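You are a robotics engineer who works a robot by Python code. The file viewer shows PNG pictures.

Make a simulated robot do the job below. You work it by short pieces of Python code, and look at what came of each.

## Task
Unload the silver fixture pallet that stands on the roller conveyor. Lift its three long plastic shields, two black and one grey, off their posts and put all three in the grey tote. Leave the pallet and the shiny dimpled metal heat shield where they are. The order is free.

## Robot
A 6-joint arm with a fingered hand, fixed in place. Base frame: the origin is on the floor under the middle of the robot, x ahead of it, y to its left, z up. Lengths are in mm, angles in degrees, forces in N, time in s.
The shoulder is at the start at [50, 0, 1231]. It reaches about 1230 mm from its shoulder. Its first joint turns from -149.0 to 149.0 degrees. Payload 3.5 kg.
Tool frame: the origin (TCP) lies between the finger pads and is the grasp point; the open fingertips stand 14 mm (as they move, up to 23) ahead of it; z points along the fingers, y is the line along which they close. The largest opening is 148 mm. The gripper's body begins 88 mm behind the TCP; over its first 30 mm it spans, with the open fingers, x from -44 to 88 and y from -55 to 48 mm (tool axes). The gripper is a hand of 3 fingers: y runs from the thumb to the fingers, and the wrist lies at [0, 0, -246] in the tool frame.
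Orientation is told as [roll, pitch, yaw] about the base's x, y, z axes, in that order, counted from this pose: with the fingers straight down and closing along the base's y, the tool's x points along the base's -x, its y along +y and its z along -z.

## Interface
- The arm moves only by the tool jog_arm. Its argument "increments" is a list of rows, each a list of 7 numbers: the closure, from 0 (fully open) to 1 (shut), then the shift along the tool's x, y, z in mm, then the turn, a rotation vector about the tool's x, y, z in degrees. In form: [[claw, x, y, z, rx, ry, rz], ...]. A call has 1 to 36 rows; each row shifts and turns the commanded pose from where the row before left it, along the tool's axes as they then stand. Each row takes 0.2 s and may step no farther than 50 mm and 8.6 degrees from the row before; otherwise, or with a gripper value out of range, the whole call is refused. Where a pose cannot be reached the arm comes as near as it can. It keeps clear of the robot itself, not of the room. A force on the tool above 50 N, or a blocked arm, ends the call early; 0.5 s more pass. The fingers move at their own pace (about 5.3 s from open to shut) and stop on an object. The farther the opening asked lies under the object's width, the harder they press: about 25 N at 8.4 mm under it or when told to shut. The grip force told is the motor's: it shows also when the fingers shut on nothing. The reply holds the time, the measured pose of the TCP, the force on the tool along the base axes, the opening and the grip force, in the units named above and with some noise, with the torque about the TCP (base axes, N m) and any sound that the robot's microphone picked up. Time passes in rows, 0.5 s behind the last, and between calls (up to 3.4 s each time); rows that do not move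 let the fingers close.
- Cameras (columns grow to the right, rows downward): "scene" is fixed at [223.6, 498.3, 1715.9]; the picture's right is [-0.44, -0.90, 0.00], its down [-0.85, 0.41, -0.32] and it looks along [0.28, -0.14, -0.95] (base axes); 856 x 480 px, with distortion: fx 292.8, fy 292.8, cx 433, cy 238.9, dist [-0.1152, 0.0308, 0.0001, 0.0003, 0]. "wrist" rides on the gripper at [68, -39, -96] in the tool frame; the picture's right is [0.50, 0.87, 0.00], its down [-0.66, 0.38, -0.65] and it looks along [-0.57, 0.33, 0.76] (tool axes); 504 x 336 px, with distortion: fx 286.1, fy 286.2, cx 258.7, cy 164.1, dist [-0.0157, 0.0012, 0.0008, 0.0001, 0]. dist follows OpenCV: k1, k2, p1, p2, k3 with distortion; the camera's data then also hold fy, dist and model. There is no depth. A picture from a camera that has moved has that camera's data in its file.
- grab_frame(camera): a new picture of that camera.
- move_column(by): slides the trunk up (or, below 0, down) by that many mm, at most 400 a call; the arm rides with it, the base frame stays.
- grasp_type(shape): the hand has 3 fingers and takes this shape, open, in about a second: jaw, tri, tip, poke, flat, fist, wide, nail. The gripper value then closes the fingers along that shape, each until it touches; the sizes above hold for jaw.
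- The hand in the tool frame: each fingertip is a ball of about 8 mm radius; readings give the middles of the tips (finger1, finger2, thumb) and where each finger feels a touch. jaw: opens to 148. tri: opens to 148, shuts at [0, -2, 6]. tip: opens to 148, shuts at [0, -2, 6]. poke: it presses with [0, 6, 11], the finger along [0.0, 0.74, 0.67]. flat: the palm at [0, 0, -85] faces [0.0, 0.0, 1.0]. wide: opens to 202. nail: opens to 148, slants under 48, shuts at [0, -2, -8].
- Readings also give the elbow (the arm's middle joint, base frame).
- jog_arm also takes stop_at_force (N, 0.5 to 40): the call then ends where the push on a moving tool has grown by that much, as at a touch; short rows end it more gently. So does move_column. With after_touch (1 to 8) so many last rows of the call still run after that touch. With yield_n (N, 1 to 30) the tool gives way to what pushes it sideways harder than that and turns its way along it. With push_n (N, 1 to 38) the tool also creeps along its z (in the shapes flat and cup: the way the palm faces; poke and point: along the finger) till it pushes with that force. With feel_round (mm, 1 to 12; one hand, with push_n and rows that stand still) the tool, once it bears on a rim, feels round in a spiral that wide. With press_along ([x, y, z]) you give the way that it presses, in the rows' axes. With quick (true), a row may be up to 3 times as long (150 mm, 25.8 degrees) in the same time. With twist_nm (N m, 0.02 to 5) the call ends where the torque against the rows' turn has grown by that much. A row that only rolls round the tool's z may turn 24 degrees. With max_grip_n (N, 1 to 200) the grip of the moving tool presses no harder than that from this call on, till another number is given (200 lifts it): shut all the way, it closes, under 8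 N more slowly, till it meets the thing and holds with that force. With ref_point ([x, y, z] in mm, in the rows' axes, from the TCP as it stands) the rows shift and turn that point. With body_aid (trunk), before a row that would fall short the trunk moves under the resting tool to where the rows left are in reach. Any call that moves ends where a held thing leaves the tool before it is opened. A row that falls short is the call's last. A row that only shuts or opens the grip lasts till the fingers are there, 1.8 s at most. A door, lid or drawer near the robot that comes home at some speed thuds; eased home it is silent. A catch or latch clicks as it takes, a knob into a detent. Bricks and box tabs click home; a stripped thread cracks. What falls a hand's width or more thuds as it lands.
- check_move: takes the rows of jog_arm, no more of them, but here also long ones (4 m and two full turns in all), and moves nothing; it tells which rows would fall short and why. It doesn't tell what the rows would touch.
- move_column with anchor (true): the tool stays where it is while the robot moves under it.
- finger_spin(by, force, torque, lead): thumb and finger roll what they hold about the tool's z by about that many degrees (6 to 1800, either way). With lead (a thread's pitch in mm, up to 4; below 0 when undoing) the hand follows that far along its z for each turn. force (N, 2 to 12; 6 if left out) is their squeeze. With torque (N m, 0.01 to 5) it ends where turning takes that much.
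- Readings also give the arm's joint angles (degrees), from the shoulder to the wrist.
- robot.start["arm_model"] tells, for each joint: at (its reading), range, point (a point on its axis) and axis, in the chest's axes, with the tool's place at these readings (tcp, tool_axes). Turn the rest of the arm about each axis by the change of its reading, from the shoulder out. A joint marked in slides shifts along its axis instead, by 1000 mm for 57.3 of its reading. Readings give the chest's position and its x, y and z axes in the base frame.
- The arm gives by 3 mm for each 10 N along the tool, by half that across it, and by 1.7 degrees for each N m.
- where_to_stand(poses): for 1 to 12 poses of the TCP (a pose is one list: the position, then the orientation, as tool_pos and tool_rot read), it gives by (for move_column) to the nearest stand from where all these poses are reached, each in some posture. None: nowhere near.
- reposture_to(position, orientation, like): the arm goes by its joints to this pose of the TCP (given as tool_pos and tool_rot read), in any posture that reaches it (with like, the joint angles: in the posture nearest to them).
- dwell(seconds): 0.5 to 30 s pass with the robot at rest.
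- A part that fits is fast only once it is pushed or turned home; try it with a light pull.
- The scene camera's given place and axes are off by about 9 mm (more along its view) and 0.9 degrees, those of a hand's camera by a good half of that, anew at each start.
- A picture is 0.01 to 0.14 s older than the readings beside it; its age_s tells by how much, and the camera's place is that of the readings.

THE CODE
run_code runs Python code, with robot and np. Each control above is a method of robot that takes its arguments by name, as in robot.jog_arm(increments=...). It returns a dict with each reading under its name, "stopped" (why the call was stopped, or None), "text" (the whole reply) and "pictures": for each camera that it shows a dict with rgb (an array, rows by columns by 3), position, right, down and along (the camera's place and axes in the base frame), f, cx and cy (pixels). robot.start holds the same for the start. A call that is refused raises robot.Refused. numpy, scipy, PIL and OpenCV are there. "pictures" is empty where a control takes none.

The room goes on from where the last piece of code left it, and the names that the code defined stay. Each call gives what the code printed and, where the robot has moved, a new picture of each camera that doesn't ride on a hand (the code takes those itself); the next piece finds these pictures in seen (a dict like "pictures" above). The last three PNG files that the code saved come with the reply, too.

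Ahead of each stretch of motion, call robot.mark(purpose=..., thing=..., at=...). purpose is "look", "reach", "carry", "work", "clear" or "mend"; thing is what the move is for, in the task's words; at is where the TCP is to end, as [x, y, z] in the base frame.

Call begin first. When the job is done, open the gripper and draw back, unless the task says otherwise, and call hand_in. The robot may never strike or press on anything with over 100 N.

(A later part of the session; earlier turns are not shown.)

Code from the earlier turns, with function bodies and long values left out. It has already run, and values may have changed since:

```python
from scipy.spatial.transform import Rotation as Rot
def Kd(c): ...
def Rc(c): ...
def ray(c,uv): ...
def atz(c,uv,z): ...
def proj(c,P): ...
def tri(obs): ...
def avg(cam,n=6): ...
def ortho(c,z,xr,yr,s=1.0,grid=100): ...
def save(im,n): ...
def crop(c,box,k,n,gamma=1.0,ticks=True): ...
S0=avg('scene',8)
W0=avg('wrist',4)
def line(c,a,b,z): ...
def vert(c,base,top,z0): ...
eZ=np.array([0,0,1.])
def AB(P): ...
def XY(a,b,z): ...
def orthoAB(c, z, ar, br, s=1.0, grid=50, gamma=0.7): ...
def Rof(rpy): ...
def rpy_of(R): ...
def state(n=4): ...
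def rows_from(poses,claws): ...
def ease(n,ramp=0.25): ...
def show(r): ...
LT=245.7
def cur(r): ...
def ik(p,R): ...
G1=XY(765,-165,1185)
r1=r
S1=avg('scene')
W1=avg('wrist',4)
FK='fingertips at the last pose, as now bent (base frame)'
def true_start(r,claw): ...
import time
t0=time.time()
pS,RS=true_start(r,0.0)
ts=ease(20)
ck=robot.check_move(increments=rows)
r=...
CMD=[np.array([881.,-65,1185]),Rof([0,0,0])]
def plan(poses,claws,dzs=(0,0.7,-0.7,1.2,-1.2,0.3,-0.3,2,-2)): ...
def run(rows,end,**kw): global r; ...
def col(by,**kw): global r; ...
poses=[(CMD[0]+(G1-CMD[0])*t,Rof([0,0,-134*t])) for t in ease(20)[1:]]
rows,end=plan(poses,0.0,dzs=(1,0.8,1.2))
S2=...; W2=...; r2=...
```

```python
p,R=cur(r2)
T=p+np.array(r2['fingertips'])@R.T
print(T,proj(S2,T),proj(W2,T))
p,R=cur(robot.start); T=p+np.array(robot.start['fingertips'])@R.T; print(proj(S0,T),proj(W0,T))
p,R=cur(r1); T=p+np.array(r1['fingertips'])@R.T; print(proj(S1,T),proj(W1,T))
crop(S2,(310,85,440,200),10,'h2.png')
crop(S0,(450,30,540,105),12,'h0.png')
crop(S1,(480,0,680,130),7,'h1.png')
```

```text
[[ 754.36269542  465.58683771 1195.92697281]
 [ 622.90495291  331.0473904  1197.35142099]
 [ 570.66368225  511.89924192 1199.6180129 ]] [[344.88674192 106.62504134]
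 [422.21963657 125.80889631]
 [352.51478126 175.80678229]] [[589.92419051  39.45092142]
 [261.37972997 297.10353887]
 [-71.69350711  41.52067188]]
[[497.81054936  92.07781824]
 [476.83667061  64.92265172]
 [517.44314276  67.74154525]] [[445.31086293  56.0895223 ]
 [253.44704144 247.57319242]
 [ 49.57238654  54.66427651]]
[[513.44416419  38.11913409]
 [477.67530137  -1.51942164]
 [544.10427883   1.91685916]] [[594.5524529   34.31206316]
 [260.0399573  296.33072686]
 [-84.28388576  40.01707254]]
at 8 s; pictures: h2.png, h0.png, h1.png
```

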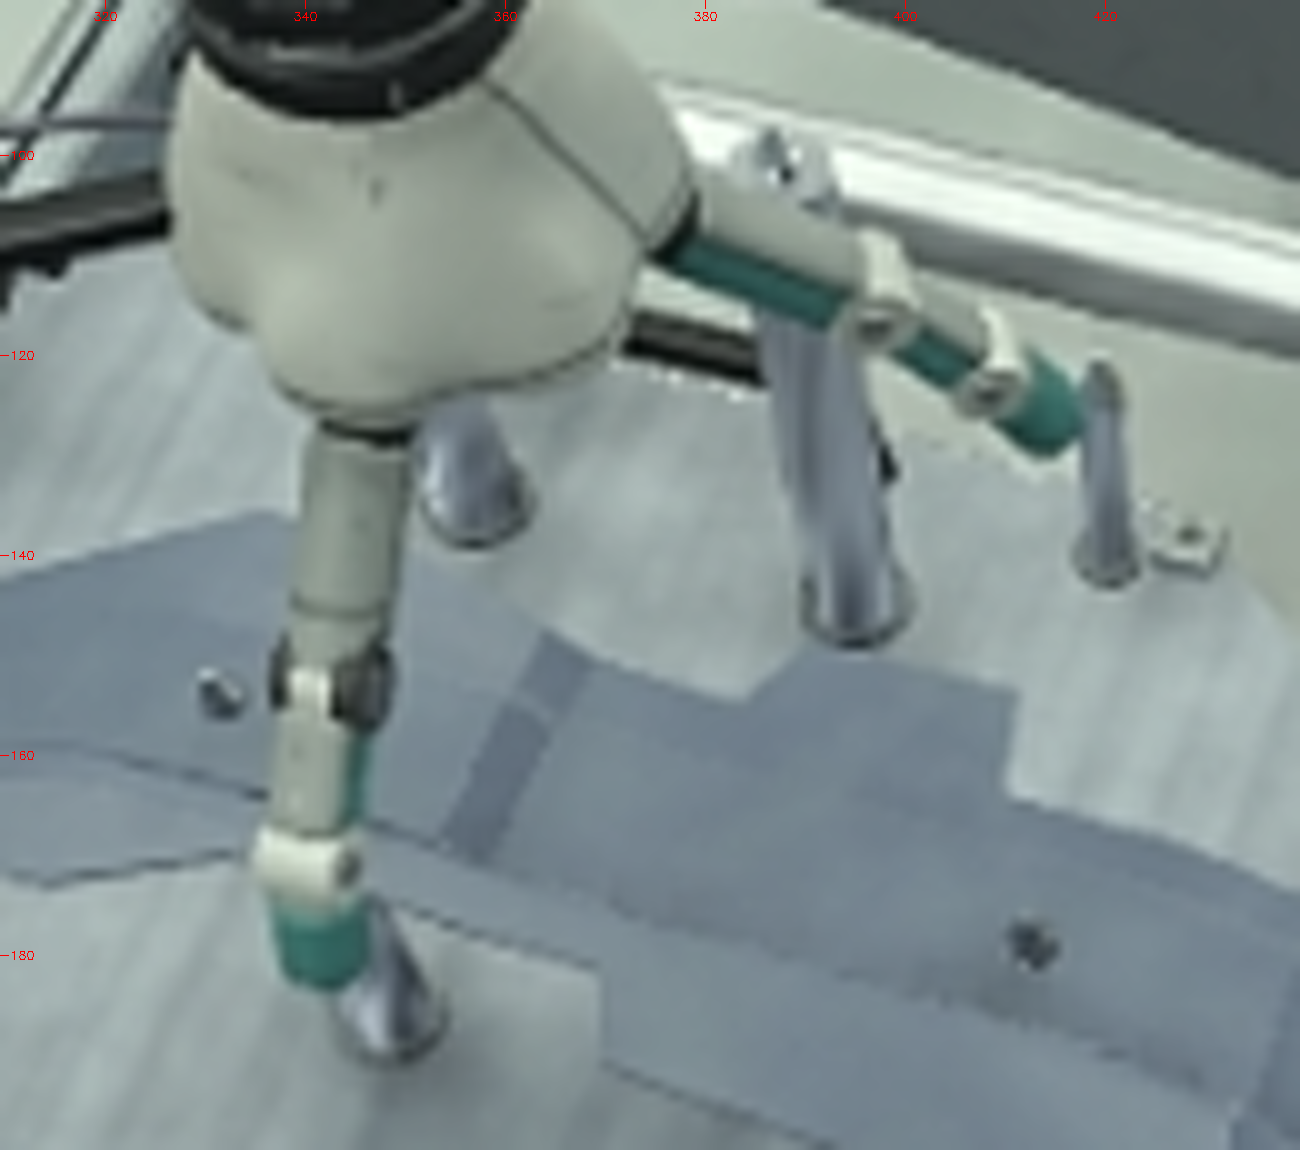

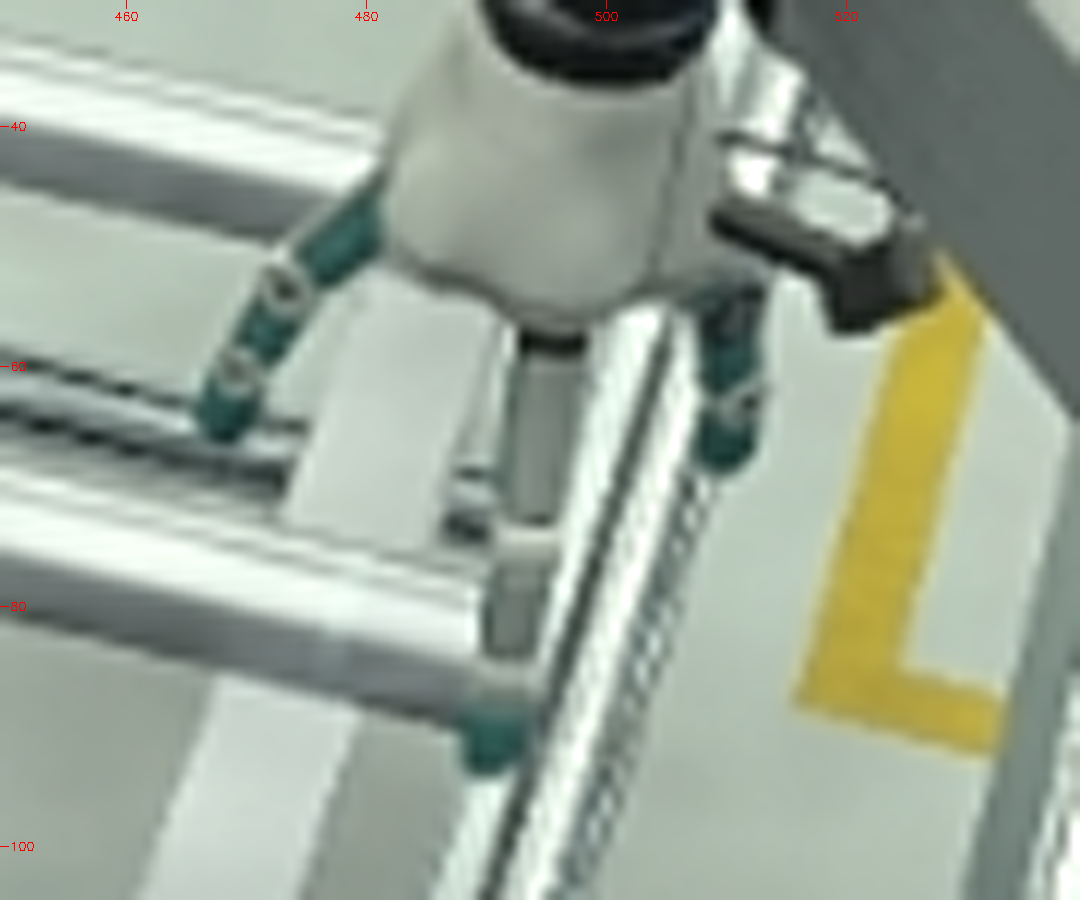

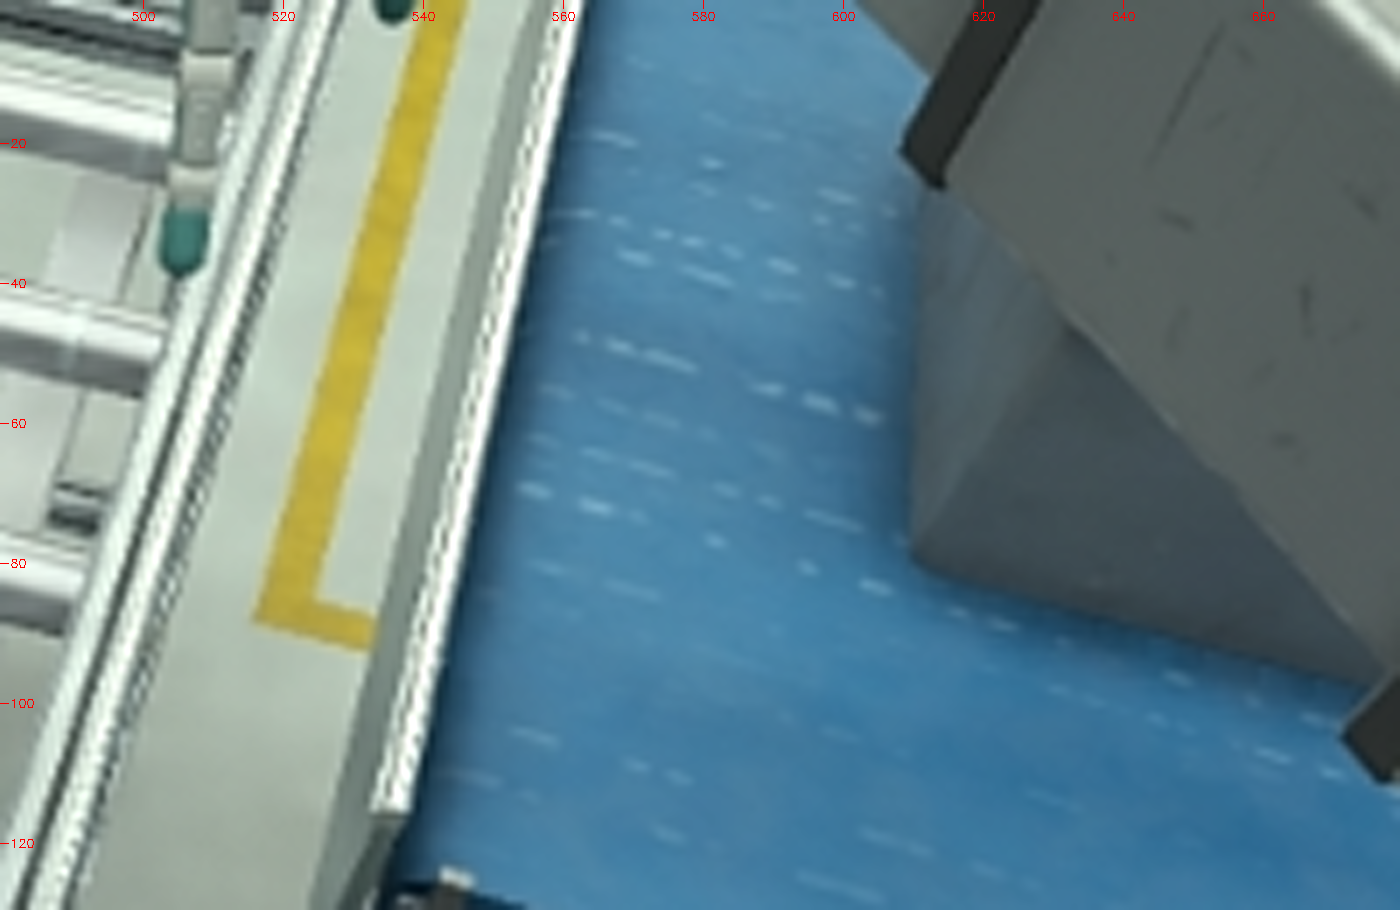

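```python
from scipy.optimize import least_squares
al=np.array([-0.5665,0.3271,0.7564]);rt=np.array([0.5,0.8660,0]);RW=np.array([rt,np.cross(al,rt),al]);PW=np.array([68,-39.2,-96.])
U,_,V=np.linalg.svd(Rc(S0));RSc=U@V
def mkcam(base,pos,R):
    c=dict(base);c['position']=pos;c['right'],c['down'],c['along']=R;return c
def scam(x,base=None): return mkcam(base or S0,S0['position']+x[:3],RSc@Rot.from_rotvec(x[3:6],degrees=True).as_matrix().T)
def wcam(x,base,pose):
    p,R=pose; return mkcam(base,p+R@(PW+x[6:9]),RW@Rot.from_rotvec(x[9:12],degrees=True).as_matrix().T@R.T)
POSE={'W0':(np.array([881.4,-65,985.2]),Rof([0,0,0])),'W1':(np.array([881.4,-64.3,1184.8]),Rof([0,0,0])),'W2':(np.array([650,435.9,1185.]),Rof([0.1,0,-134])),'T':(np.zeros(3),np.eye(3))}
IMG={'W0':W0,'W1':W1,'W2':W2,'T':W0}
w3=lambda x,y:(x/3-.5,y/3-.5)
g7=lambda x,y:(280+x/7-.5,110+y/7-.5)
OBS={
 'g_fl_in':[('W2',w3(660,95)),('S',g7(628,502))],
 'g_fl_out':[('W2',w3(564,81)),('S',g7(633,570))],
 'g_tabroot_far':[('W2',w3(951,249)),('S',g7(733,315))],
 'g_tab_far':[('W2',w3(991,313)),('S',g7(775,275))],
 'g_tab_near':[('W2',w3(888,444)),('S',g7(922,310))],
 'g_tabroot_near':[('W2',w3(797,424)),('S',g7(917,381))],
 'g_hole':[('W2',w3(654,428)),('S',g7(933,486))],
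 'g_spike':[('W2',w3(731,593)),('S',g7(1190,402))],
 'g_end-':[('W2',w3(627,650)),('S',g7(1441,558))],
 'g_bend+':[('W2',w3(378,462)),('S',g7(1040,718))],
 'g_bend-':[('W2',w3(678,567)),('S',g7(1133,460))],
 'g_step_lo':[('W2',w3(1043,132)),('S',g7(625,287))],
 'g_step_hi':[('W2',w3(1085,103)),('S',g7(594,265))],
 'screw':[('W2',w3(288,130)),('S',(411.8,263.8))],
 'blk':[('W2',w3(1124,397)),('S',g7(1043,200)),('W1',(492.5,51))],
 'pintip':[('W2',w3(1211,460)),('S',g7(980,80))],
 'post_near':[('W2',w3(892,652)),('S',g7(1195,232))],
 'tall2':[('W2',w3(1437,436)),('S',(387.8,102))],
 'plate_top':[('W2',w3(1005,806)),('S',(532.5,115))],
 'plate_bot':[('W2',w3(966,620)),('S',(518.7,149))],
 'tote_c':[('W2',w3(1080,938)),('S',(610,79.5))],
 'floorL':[('W2',w3(1370,513)),('S',(515.5,88.2))],
 'blk2':[('S',(313.5,108.5)),('W1',(442,236))],
 'lamp':[('S',(345,25)),('W1',(254,277))],
}
def tipw(k,tips,i): p,R=POSE[k]; return p+R@np.array(tips[i])
KNOWN=[(tipw('W2',r2['fingertips'],2),'S',(341.6,179.7),1),(tipw('W2',r2['fingertips'],1),'S',(413.7,126.1),1)]
ft=robot.start['fingertips']
KNOWN+=[(tipw('W0',ft,0),'S',(490.1,91.8),1),(tipw('W0',ft,1),'S',(468,64.2),1),(tipw('W0',ft,2),'S',(509.7,66.6),1),(tipw('W1',r1['fingertips'],0),'S',(505.4,35.8),1),(tipw('W1',r1['fingertips'],2),'S',(535.4,.4),1)]
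KNOWN+=[(np.array(ft[1]),'T',(267.5,240.5),3),(np.array(ft[2]),'T',(80,56),5),(np.array(ft[0]),'T',(462,52),5),(np.array(r2['fingertips'][1]),'T',w3(806,857),3)]
def cams(x): 
    C={k:wcam(x,IMG[k],POSE[k]) for k in POSE}; C['S']=scam(x); return C
def BA(x0=np.zeros(12),verbose=True):
    names=list(OBS); C=cams(x0)
    P0=np.array([tri([(C[k],uv) for k,uv in OBS[n]])[0] for n in names])
    def res(v):
        x=v[:12];P=v[12:].reshape(-1,3);C=cams(x)
        o=[x[:3]/8,x[3:6]/0.8,x[6:9]/4,x[9:12]/0.5]
        for n,p in zip(names,P):
            for k,uv in OBS[n]: o.append((proj(C[k],p)[0]-uv)/(0.5 if k=='S' else 1.0))
            if n.startswith('floor'): o.append([p[2]/2])
        for p,k,uv,s in KNOWN: o.append((proj(C[k],p)[0]-uv)/s)
        return np.concatenate(o)
    s=least_squares(res,np.r_[x0,P0.ravel()],loss='soft_l1',f_scale=1.5,x_scale='jac')
    x=s.x[:12];P=dict(zip(names,s.x[12:].reshape(-1,3)));C=cams(x)
    print('x',x.round(2),'sd',np.sqrt(np.diag(np.linalg.inv(s.jac.T@s.jac)))[:12].round(2))
    if verbose:
      for n in names: print(n,AB(P[n]).round(1),[(proj(C[k],P[n])[0]-uv).round(1).tolist() for k,uv in OBS[n]])
      print([(proj(C[k],p)[0]-uv).round(1).tolist() for p,k,uv,s in KNOWN])
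    return x,P,C
X,PT,C=BA()
```

```text
x [ 5.800e+00 -8.960e+00 -1.323e+01 -5.500e-01  7.000e-02 -1.180e+00
 -1.270e+00 -4.310e+00 -5.520e+00 -1.000e-02 -3.800e-01  2.200e-01] sd [2.79 3.12 4.47 0.2  0.2  0.22 1.18 1.12 1.36 0.21 0.19 0.2 ]
g_fl_in [ 762.4 -127.7 1067.8] [[0.0, 0.0], [-0.0, 0.0]]
g_fl_out [ 752.3 -105.9 1062.9] [[-0.2, -0.3], [0.2, -0.2]]
g_tabroot_far [ 760.3 -220.2 1051.6] [[0.4, 0.5], [-0.2, 0.4]]
g_tab_far [ 750.6 -242.  1053.7] [[-0.0, -0.0], [0.0, -0.0]]
g_tab_near [ 692.6 -244.  1052.7] [[-0.1, -0.1], [0.0, -0.1]]
g_tabroot_near [ 684.4 -212.8 1053.1] [[0.2, 0.2], [-0.1, 0.2]]
g_hole [ 663.3 -170.  1058.9] [[-0.0, -0.0], [0.0, -0.0]]
g_spike [ 586.9 -239.3 1042.2] [[0.8, 0.9], [-0.2, 0.7]]
g_end- [ 479.9 -230.1 1000.6] [[-0.2, -0.2], [0.1, -0.1]]
g_bend+ [ 600.5  -94.2 1057.1] [[0.5, 0.7], [-0.3, 0.4]]
g_bend- [ 599.1 -207.7 1049.9] [[-0.5, -0.6], [0.2, -0.4]]
g_step_lo [ 800.6 -217.2 1059.6] [[-0.0, -0.0], [0.0, -0.0]]
g_step_hi [ 812.1 -218.3 1067.2] [[0.0, 0.0], [-0.0, 0.0]]
screw [617.2   3.2 902.8] [[-0.3, -0.6], [0.4, -0.2]]
blk [ 697.5 -407.8  913.5] [[0.2, 0.1], [-0.1, 0.0], [-0.0, -0.2]]
pintip [ 722.3 -399.6  997. ] [[-0.3, -0.2], [0.0, -0.2]]
post_near [ 604.1 -306.2 1056.8] [[-0.4, -0.4], [0.1, -0.3]]
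tall2 [ 796.7 -360.5 1090. ] [[-0.1, -0.0], [-0.0, -0.1]]
plate_top [ 391.2 -572.6  954.3] [[0.5, 0.4], [-0.0, 0.2]]
plate_bot [ 385.2 -578.   763.2] [[0.1, 0.1], [-0.0, 0.0]]
tote_c [ 106.4 -938.6  882.4] [[0.2, 0.1], [0.0, 0.1]]
floorL [  410.6 -1752.8    -0. ] [[-0.2, -0.1], [-0.0, -0.1]]
blk2 [1122.7 -418.4  911.4] [[0.0, 0.1], [-0.0, 0.2]]
lamp [1216.4 -887.7  893.6] [[0.0, 0.0], [-0.0, 0.0]]
[[0.4, -1.1], [-0.6, 0.4], [-0.1, -0.2], [0.5, 0.2], [-0.2, 0.3], [-0.2, 0.5], [0.2, -0.7], [-0.1, 0.4], [1.9, -3.1], [-1.9, 1.5], [-2.6, 1.5]]
at 8 s; pictures: none, as the robot has not moved
```

```python
SC=C['S']
t6=lambda x,y:(590+x/6-.5,y/6-.5)
for z in (870,882,900):
    print(z,'bottom',[AB(atz(SC,u,z))[:2].round() for u in [t6(925,690),(610,79.5),t6(128,148),t6(885,302)]])
for z in (1040,1060,1080,1100):
    print(z,'rim inner',[AB(atz(SC,u,z))[:2].round() for u in [t6(1290,458),t6(277,262),t6(1205,20),t6(272,5),t6(950,3)]])
a=orthoAB(SC,1056,(450,1050),(-400,-50),2.4); b=orthoAB(C['W2'],1056,(450,1050),(-400,-50),2.4)
save(np.vstack([a,b]),'o.png')
save(orthoAB(SC,1050,(500,1350),(-50,450),1.8),'o2.png')
```

```text
870 bottom [array([-459., -972.]), array([ 100., -956.]), array([  114., -1319.]), array([ -460., -1357.])]
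882 bottom [array([-445., -956.]), array([ 106., -940.]), array([  119., -1297.]), array([ -446., -1335.])]
900 bottom [array([-424., -931.]), array([ 115., -915.]), array([  128., -1265.]), array([ -425., -1302.])]
1040 rim inner [array([-466., -972.]), array([ 102., -944.]), array([ -453., -1348.]), array([  111., -1197.]), array([ -313., -1339.])]
1060 rim inner [array([-437., -938.]), array([ 114., -910.]), array([ -424., -1302.]), array([  123., -1155.]), array([ -288., -1293.])]
1080 rim inner [array([-407., -903.]), array([ 127., -876.]), array([ -395., -1256.]), array([  135., -1114.]), array([ -264., -1247.])]
1100 rim inner [array([-378., -868.]), array([ 139., -842.]), array([ -366., -1211.]), array([  147., -1073.]), array([ -239., -1202.])]
at 8 s; pictures: o.png, o2.png
```

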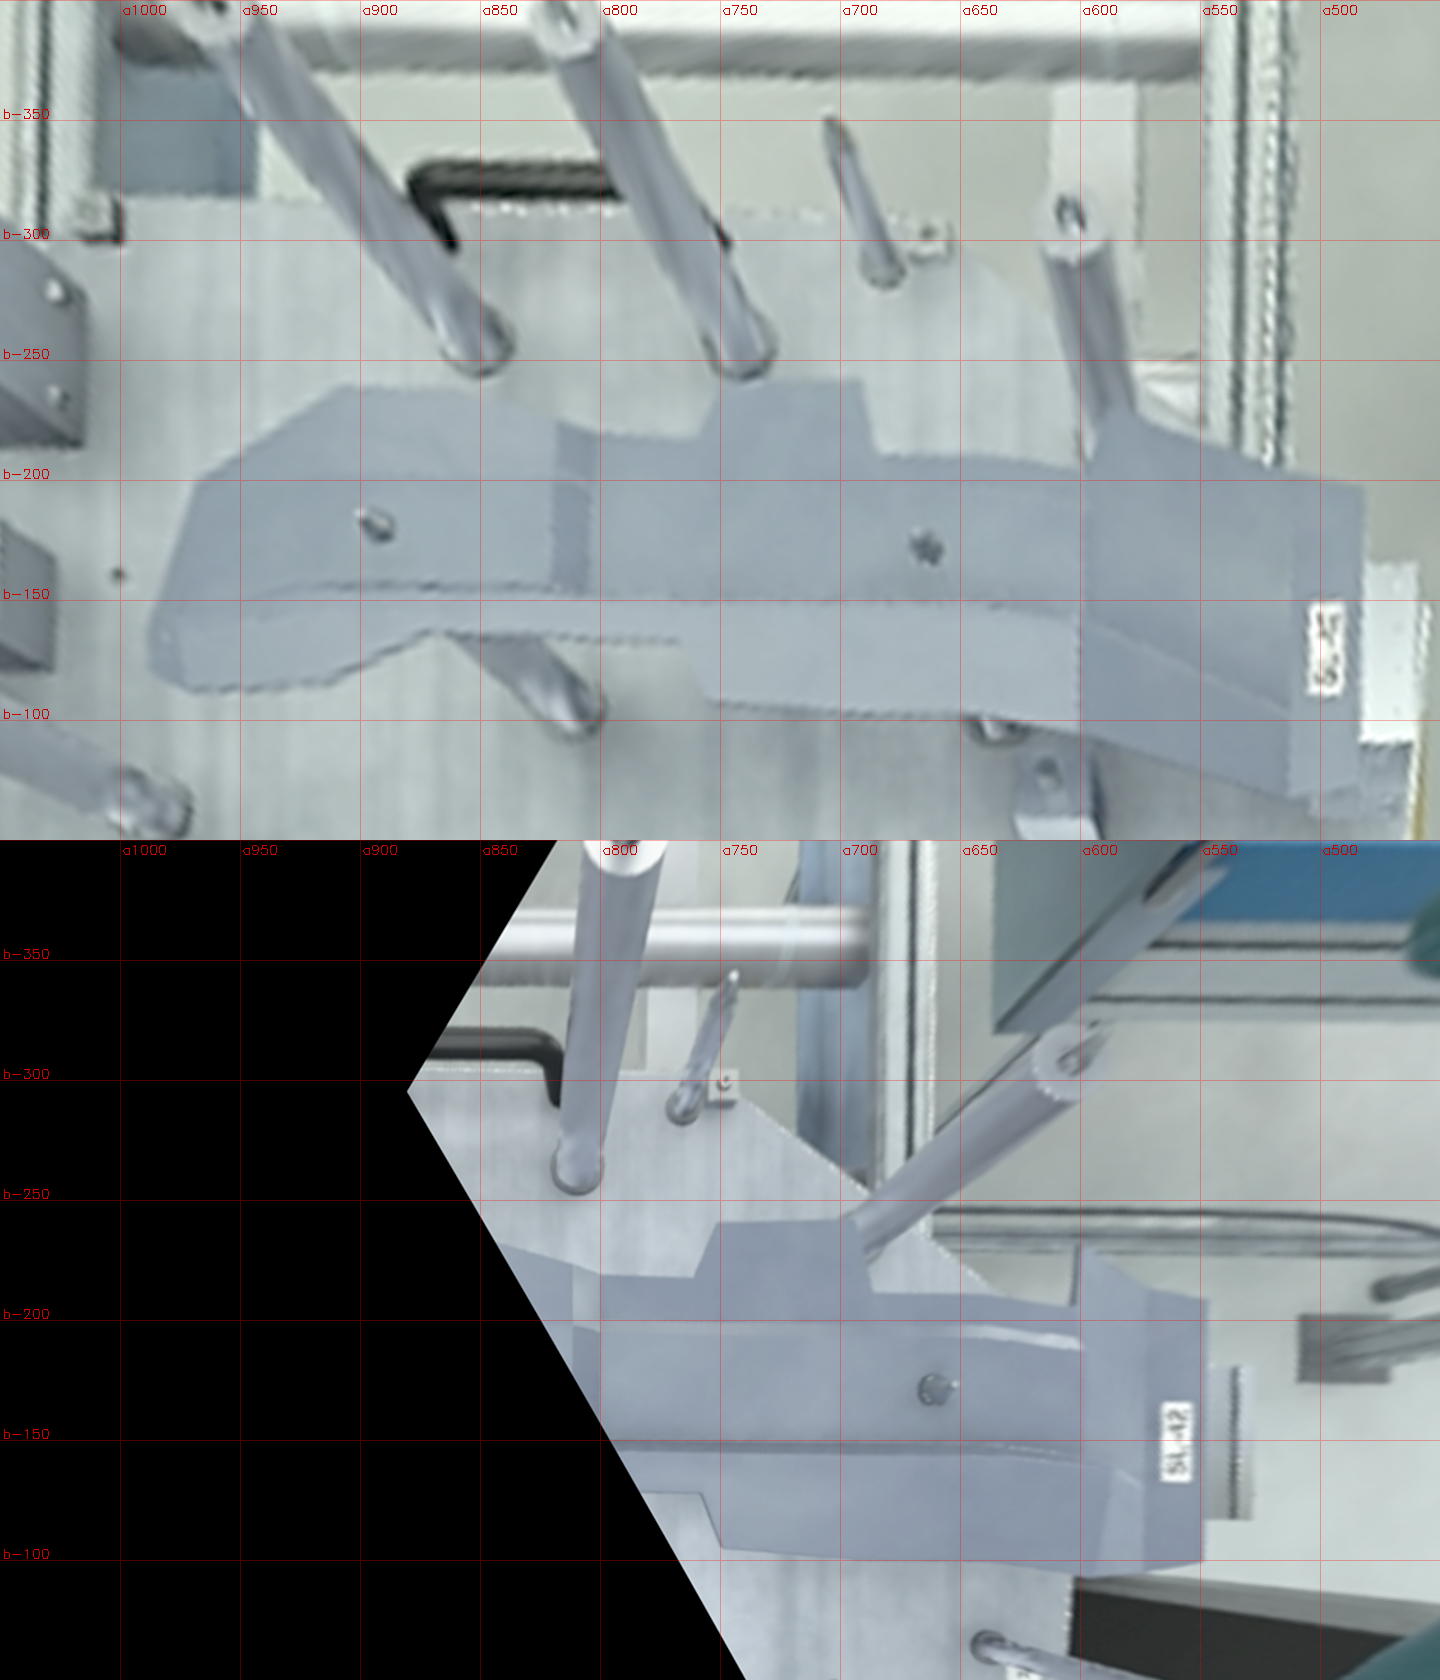

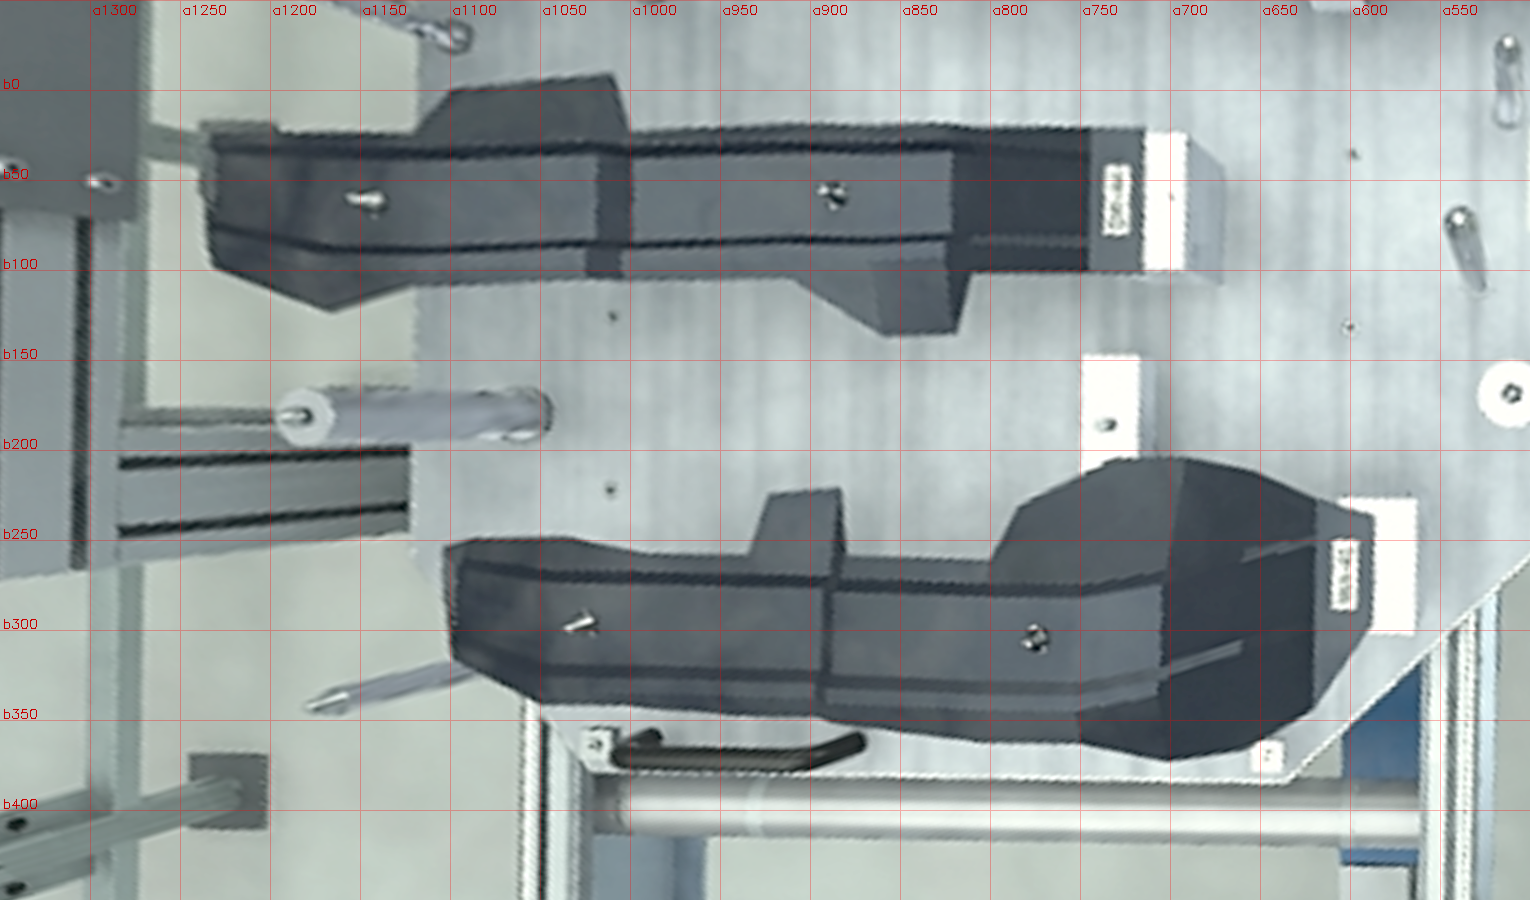

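```python
def onfinger(c,pose,ang,uv,off):
    p,R=pose; er=R@np.array([np.cos(np.radians(ang)),np.sin(np.radians(ang)),0]); n=np.cross(R[:,2],er)
    if n@(c['position']-p)<0:n=-n
    d=ray(c,uv); t=((p+off*n-c['position'])@n)/(d@n); P=c['position']+t*d-p
    return round(P@er,1),round(P@R[:,2],1)
print('jaw S0 f2',[onfinger(SC,POSE['W0'],150,uv,o) for uv,o in[((473.4,53.7),10),((469.3,60.5),9),((468,64.2),0)]])
print('jaw W0 thumb',[onfinger(C['T'],POSE['T'],-90,uv,o) for uv,o in[((58,131),11),((70,60.5),9.5),((80,56),0)]])
print('jaw W0 f1',[onfinger(C['T'],POSE['T'],30,uv,o) for uv,o in[((502,128),10),((477,58),9),((462,52),0)]])
print('wide S2 f2',[onfinger(SC,POSE['W2'],150,uv,o) for uv,o in[((397,116.5),10),((408.2,123.5),9),((413.7,126.1),0)]])
```

```text
jaw S0 f2 [(np.float64(65.2), np.float64(-49.5)), (np.float64(76.8), np.float64(-17.3)), (np.float64(83.9), np.float64(6.9))]
jaw W0 thumb [(np.float64(65.4), np.float64(-47.1)), (np.float64(77.1), np.float64(-16.2)), (np.float64(81.8), np.float64(3.4))]
jaw W0 f1 [(np.float64(66.5), np.float64(-45.6)), (np.float64(77.5), np.float64(-14.1)), (np.float64(82.3), np.float64(6.1))]
wide S2 f2 [(np.float64(76.8), np.float64(-60.5)), (np.float64(97.5), np.float64(-33.3)), (np.float64(109.8), np.float64(-11.5))]
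at 8 s; pictures: none, as the robot has not moved
```

```python
from scipy.spatial.transform import Slerp
def lin(p1,R1,n,ramp=0.3):
    sl=Slerp([0,1],Rot.from_matrix([CMD[1],R1]))
    w0=CMD[0]-LT*CMD[1][:,2]; w1=p1-LT*R1[:,2]; w1[2]=w0[2]
    out=[]
    for t in ease(n,ramp)[1:]:
        R=sl(min(t,1)).as_matrix(); out.append((w0+(w1-w0)*t+LT*R[:,2],R))
    return out
def snap(k):
    IMG[k]=avg('wrist',4); p,R=cur(r)
    POSE[k]=((p+CMD[0])/2*[1,1,0]+[0,0,p[2]],Rot.from_matrix([R,CMD[1]]).mean().as_matrix())
    SS[k]=avg('scene',5); RR[k]=r
    crop(IMG[k],(0,0,504,336),3,'w.png')
SS={};RR={}
robot.mark(purpose='reach',thing='grey shield',at=list(map(float,XY(714,-181,1045))))
rows,end=plan(lin(XY(714,-181,CMD[0][2]),Rof([0,0,-137]),4),0.0)
if rows:
    run(rows,end); col(-95); snap('W3')
    C=cams(X)
    save(np.vstack([orthoAB(C['W2'],1056,(550,900),(-300,-50),3),orthoAB(C['W3'],1056,(550,900),(-300,-50),3)]),'o.png')
```

```text
dz 0 rows 4 max step 16.6 0.9
time_s: 9.4
tool_pos: [626.5, 387.4, 1186.0]
tool_rot: [0.1, 0.1, -137.0]
wrist_force: [0.2, 0.1, -0.2]
ft_torque: [-0.02, 0.02, 0.02]
opening: 200.3
gripper_force: 0.0
shape: wide
fingertips: [[93.9, 54.7, -10.4], [-94.2, 53.6, -11.5], [-0.4, -109.6, -14.5]]
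joint angles: [-33.9, 0.0, 5.6, 8.9, -0.1, -89.9, 81.0]
elbow: [545.8, 331.8, 1429.4]
joints allow a turn about the tool's z of: [90.0, -250.0]
trunk travel left (down, up): [-946.0, 24.0]
chest position: [0.8, -0.5, 1430.0]
chest axes: [[1.0, 0.0, 0.0], [0.0, 1.0, -0.0001], [0.0, 0.0001, 1.0]]
time_s: 11.0
tool_pos: [627.1, 388.2, 1089.4]
tool_rot: [0.1, 0.0, -136.9]
wrist_force: [-0.2, 0.4, -0.3]
ft_torque: [0.0, 0.02, -0.01]
opening: 200.3
gripper_force: 0.1
shape: wide
fingertips: [[93.9, 54.7, -10.4], [-94.2, 53.6, -11.5], [-0.4, -109.6, -14.5]]
joint angles: [-34.0, 0.0, 5.7, 9.0, -0.1, -90.0, 81.0]
elbow: [540.8, 331.9, 1336.8]
trunk travel left (down, up): [-851.0, 119.0]
chest position: [0.5, 0.7, 1336.8]
chest axes: [[1.0, 0.0, 0.0001], [0.0, 1.0, 0.0], [-0.0001, 0.0, 1.0]]
at 11 s; pictures: scene, w.png, o.png
```

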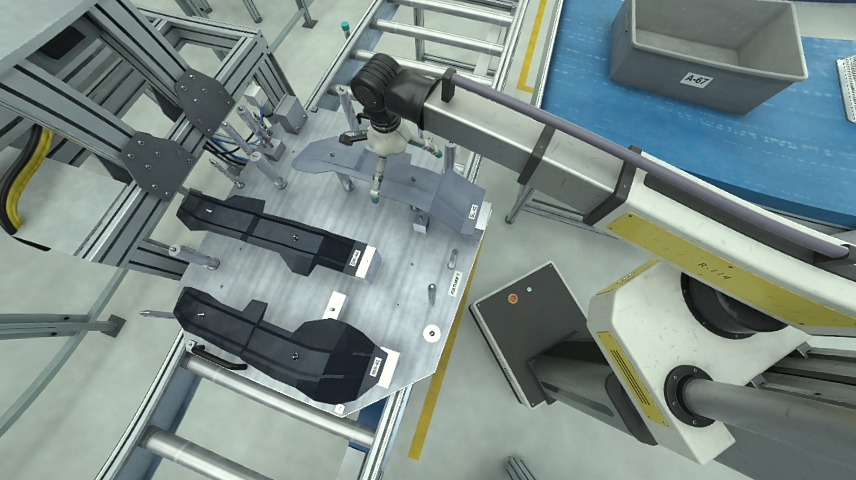

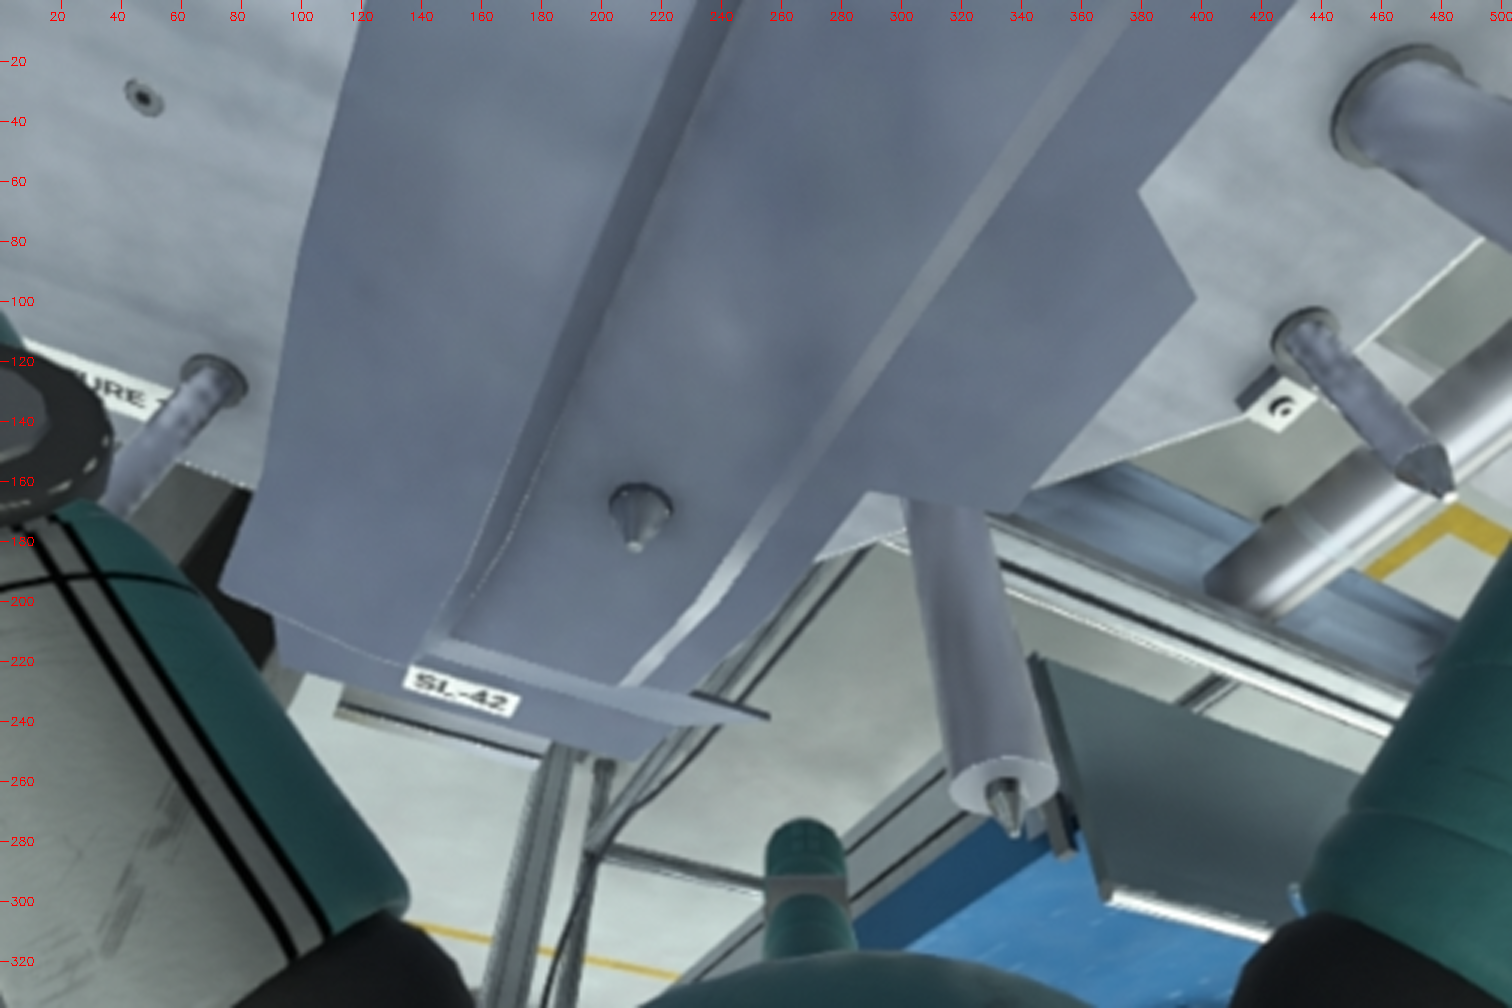

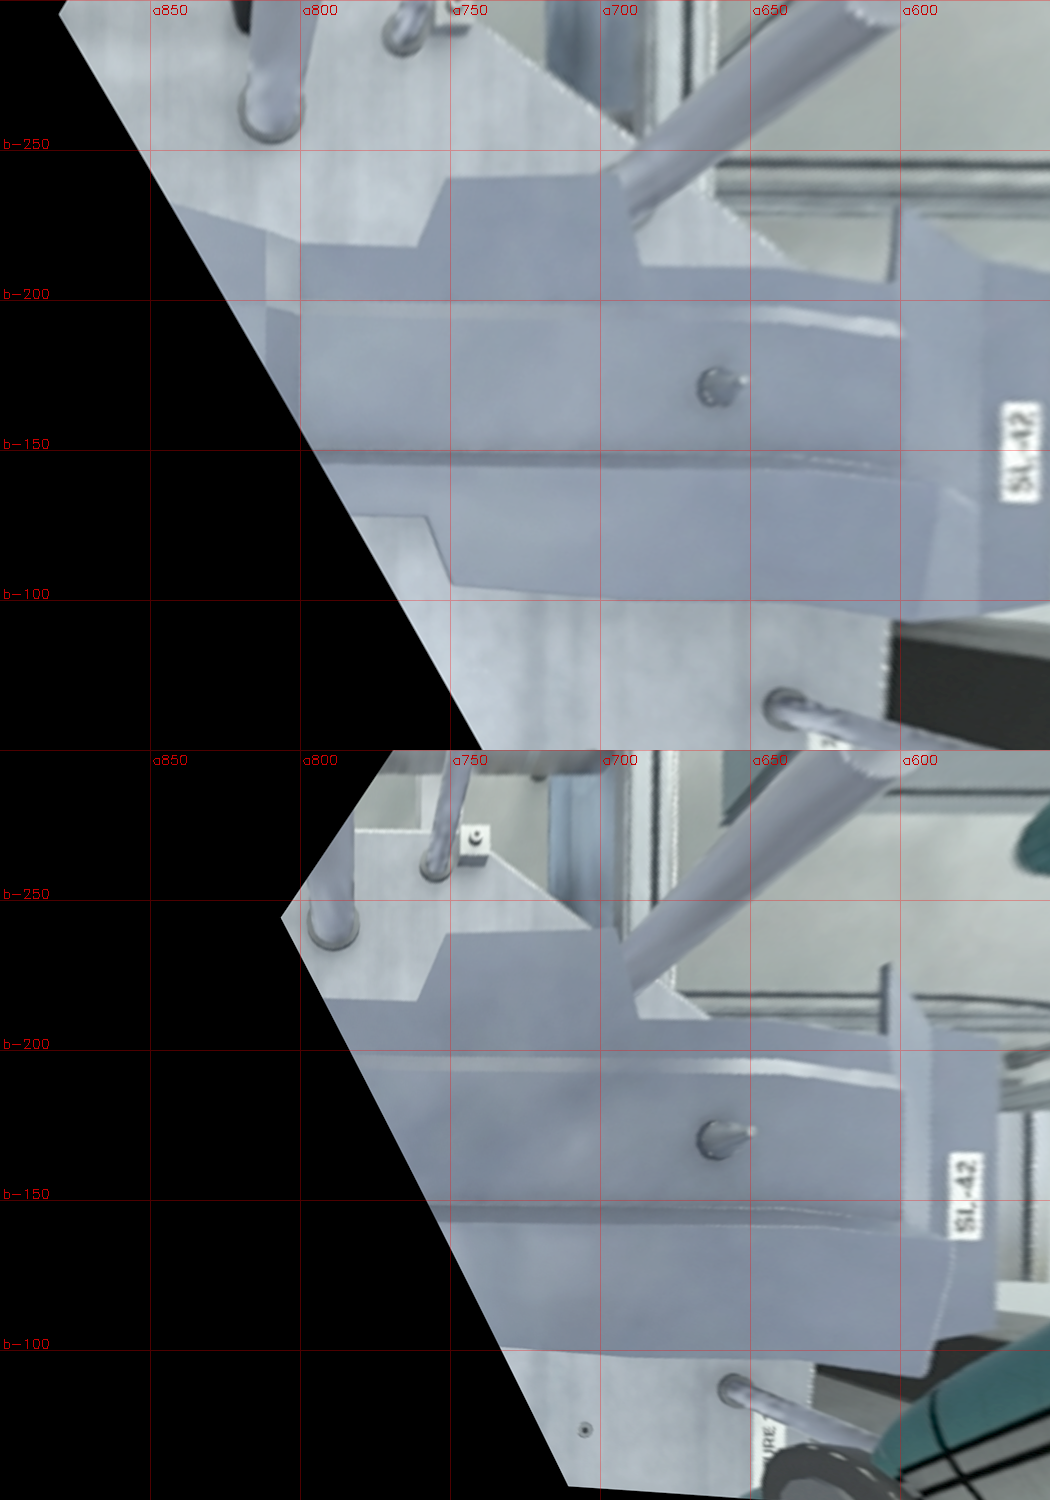

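```python
col(-44.5,stop_at_force=8)
if r['stopped'] is None:
    r=robot.jog_arm(increments=[[0.45,0,0,0,0,0,0]]); print(r['text'])
snap('W4'); crop(SS['W4'],(300,90,500,250),7,'s.png')
```

```text
time_s: 14.3
tool_pos: [627.0, 387.7, 1046.1]
tool_rot: [0.1, 0.0, -136.9]
wrist_force: [0.2, -0.8, 1.0]
ft_torque: [0.02, 0.0, -0.01]
opening: 200.3
gripper_force: 0.1
shape: wide
fingertips: [[93.9, 54.7, -10.4], [-94.2, 53.6, -11.5], [-0.4, -109.6, -14.5]]
joint angles: [-34.0, 0.0, 5.7, 8.9, -0.1, -90.0, 81.0]
elbow: [541.0, 335.0, 1291.2]
trunk travel left (down, up): [-807.0, 163.0]
chest position: [-0.5, -0.4, 1291.0]
chest axes: [[1.0, 0.0, 0.0], [0.0, 1.0, -0.0001], [0.0, 0.0001, 1.0]]
time_s: 16.2
tool_pos: [627.7, 389.2, 1046.2]
tool_rot: [-0.1, -0.1, -137.2]
wrist_force: [1.7, 3.1, 20.0]
mean force: [0.39, 1.06, 4.61]
ft_torque: [-0.14, 0.08, -0.15]
opening: 139.0
gripper_force: 25.4
shape: wide
fingertips: [[53.1, 39.1, 8.4], [-52.1, 38.0, 8.5], [0.4, -88.8, 2.5]]
touch: [[55.7, 35.1, -6.9], [-56.1, 33.9, -10.5], [0.4, -79.4, -19.4]]
joint angles: [-34.0, 0.0, 5.7, 9.0, 0.0, -90.1, 81.3]
elbow: [544.8, 333.7, 1291.5]
joints allow a turn about the tool's z of: [90.0, -250.0]
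trunk travel left (down, up): [-807.0, 163.0]
chest position: [0.1, -0.7, 1292.1]
chest axes: [[1.0, 0.0001, 0.0009], [-0.0001, 1.0, 0.0003], [-0.0009, -0.0003, 1.0]]
at 16 s; pictures: scene, w.png, s.png
```

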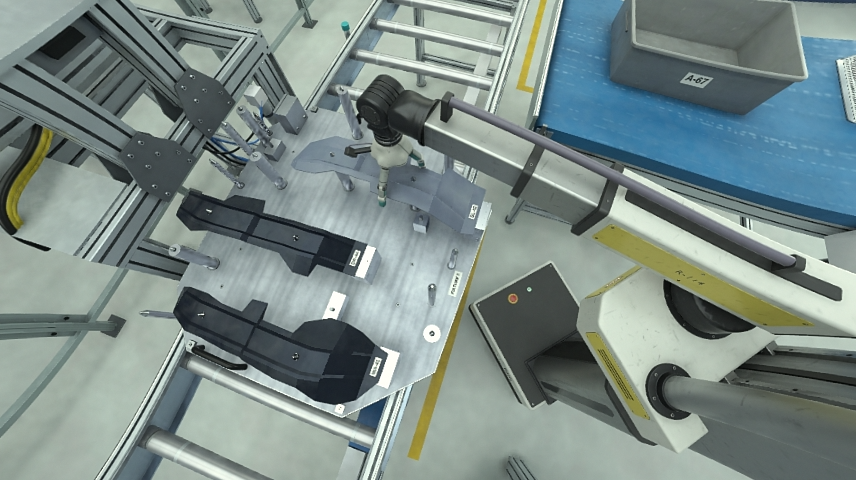

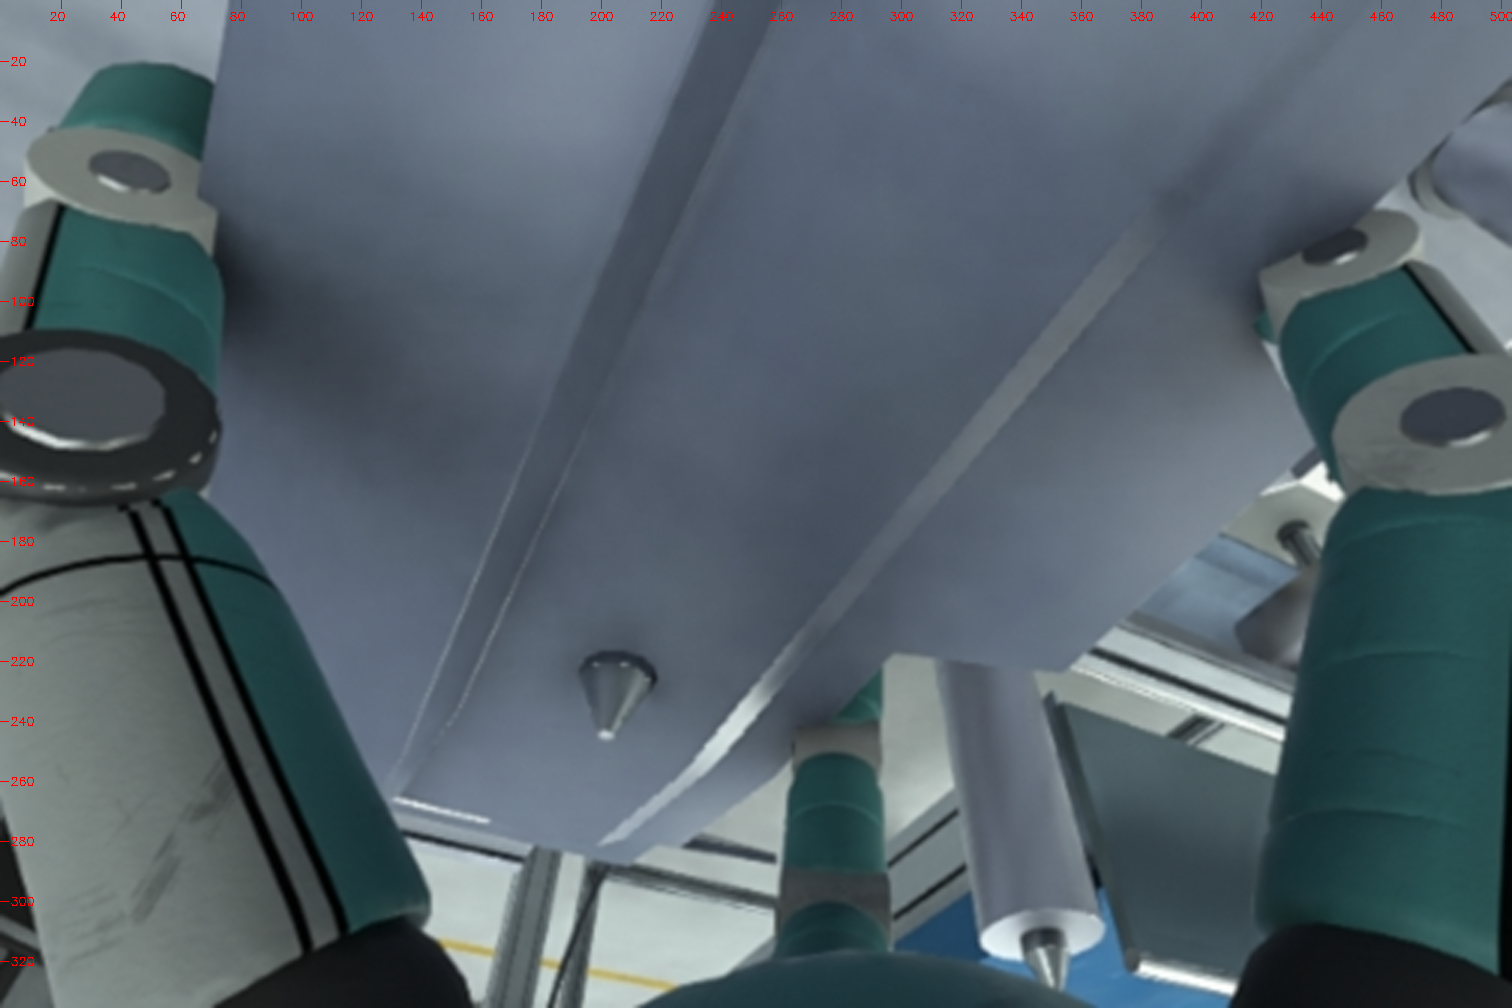

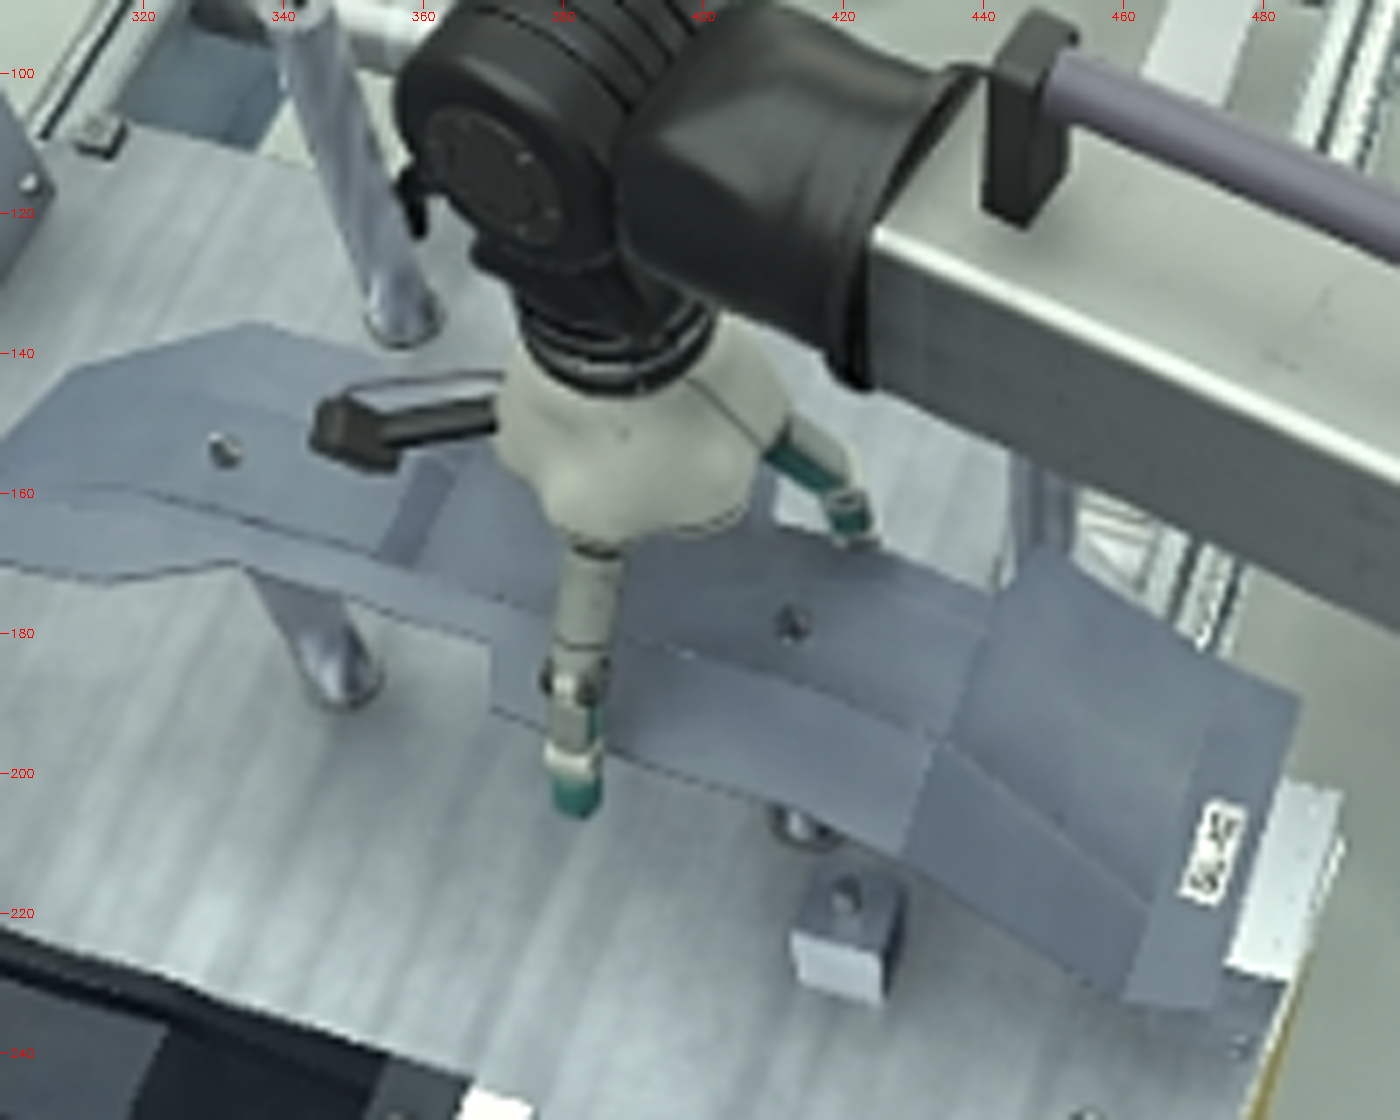

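```python
GP={'grey':POSE['W4']}
robot.mark(purpose='carry',thing='grey shield',at=list(map(float,XY(-185,-1120,945))))
col(30,stop_at_force=38)
snap('W5'); crop(SS['W5'],(280,90,510,250),6,'s.png')
```

```text
time_s: 18.9
tool_pos: [622.9, 393.0, 1077.2]
tool_rot: [-1.2, 0.4, -137.4]
wrist_force: [-2.5, 7.9, 16.3]
ft_torque: [0.83, 0.89, -0.24]
opening: 72.0
gripper_force: 6.3
shape: wide
fingertips: [[25.3, 18.7, 4.1], [-19.9, 10.1, 0.5], [-0.4, -54.5, 6.1]]
touch: [[39.5, 22.0, -19.2], -, [-5.1, -58.7, 14.2]]
joint angles: [-33.8, 0.0, 5.7, 8.9, 1.3, -89.9, 81.3]
elbow: [542.4, 335.7, 1323.0]
trunk travel left (down, up): [-837.0, 133.0]
chest position: [-2.0, 1.8, 1321.8]
chest axes: [[1.0, 0.0016, 0.0012], [-0.0015, 1.0, -0.0004], [-0.0012, 0.0004, 1.0]]
at 19 s; pictures: scene, w.png, s.png
```

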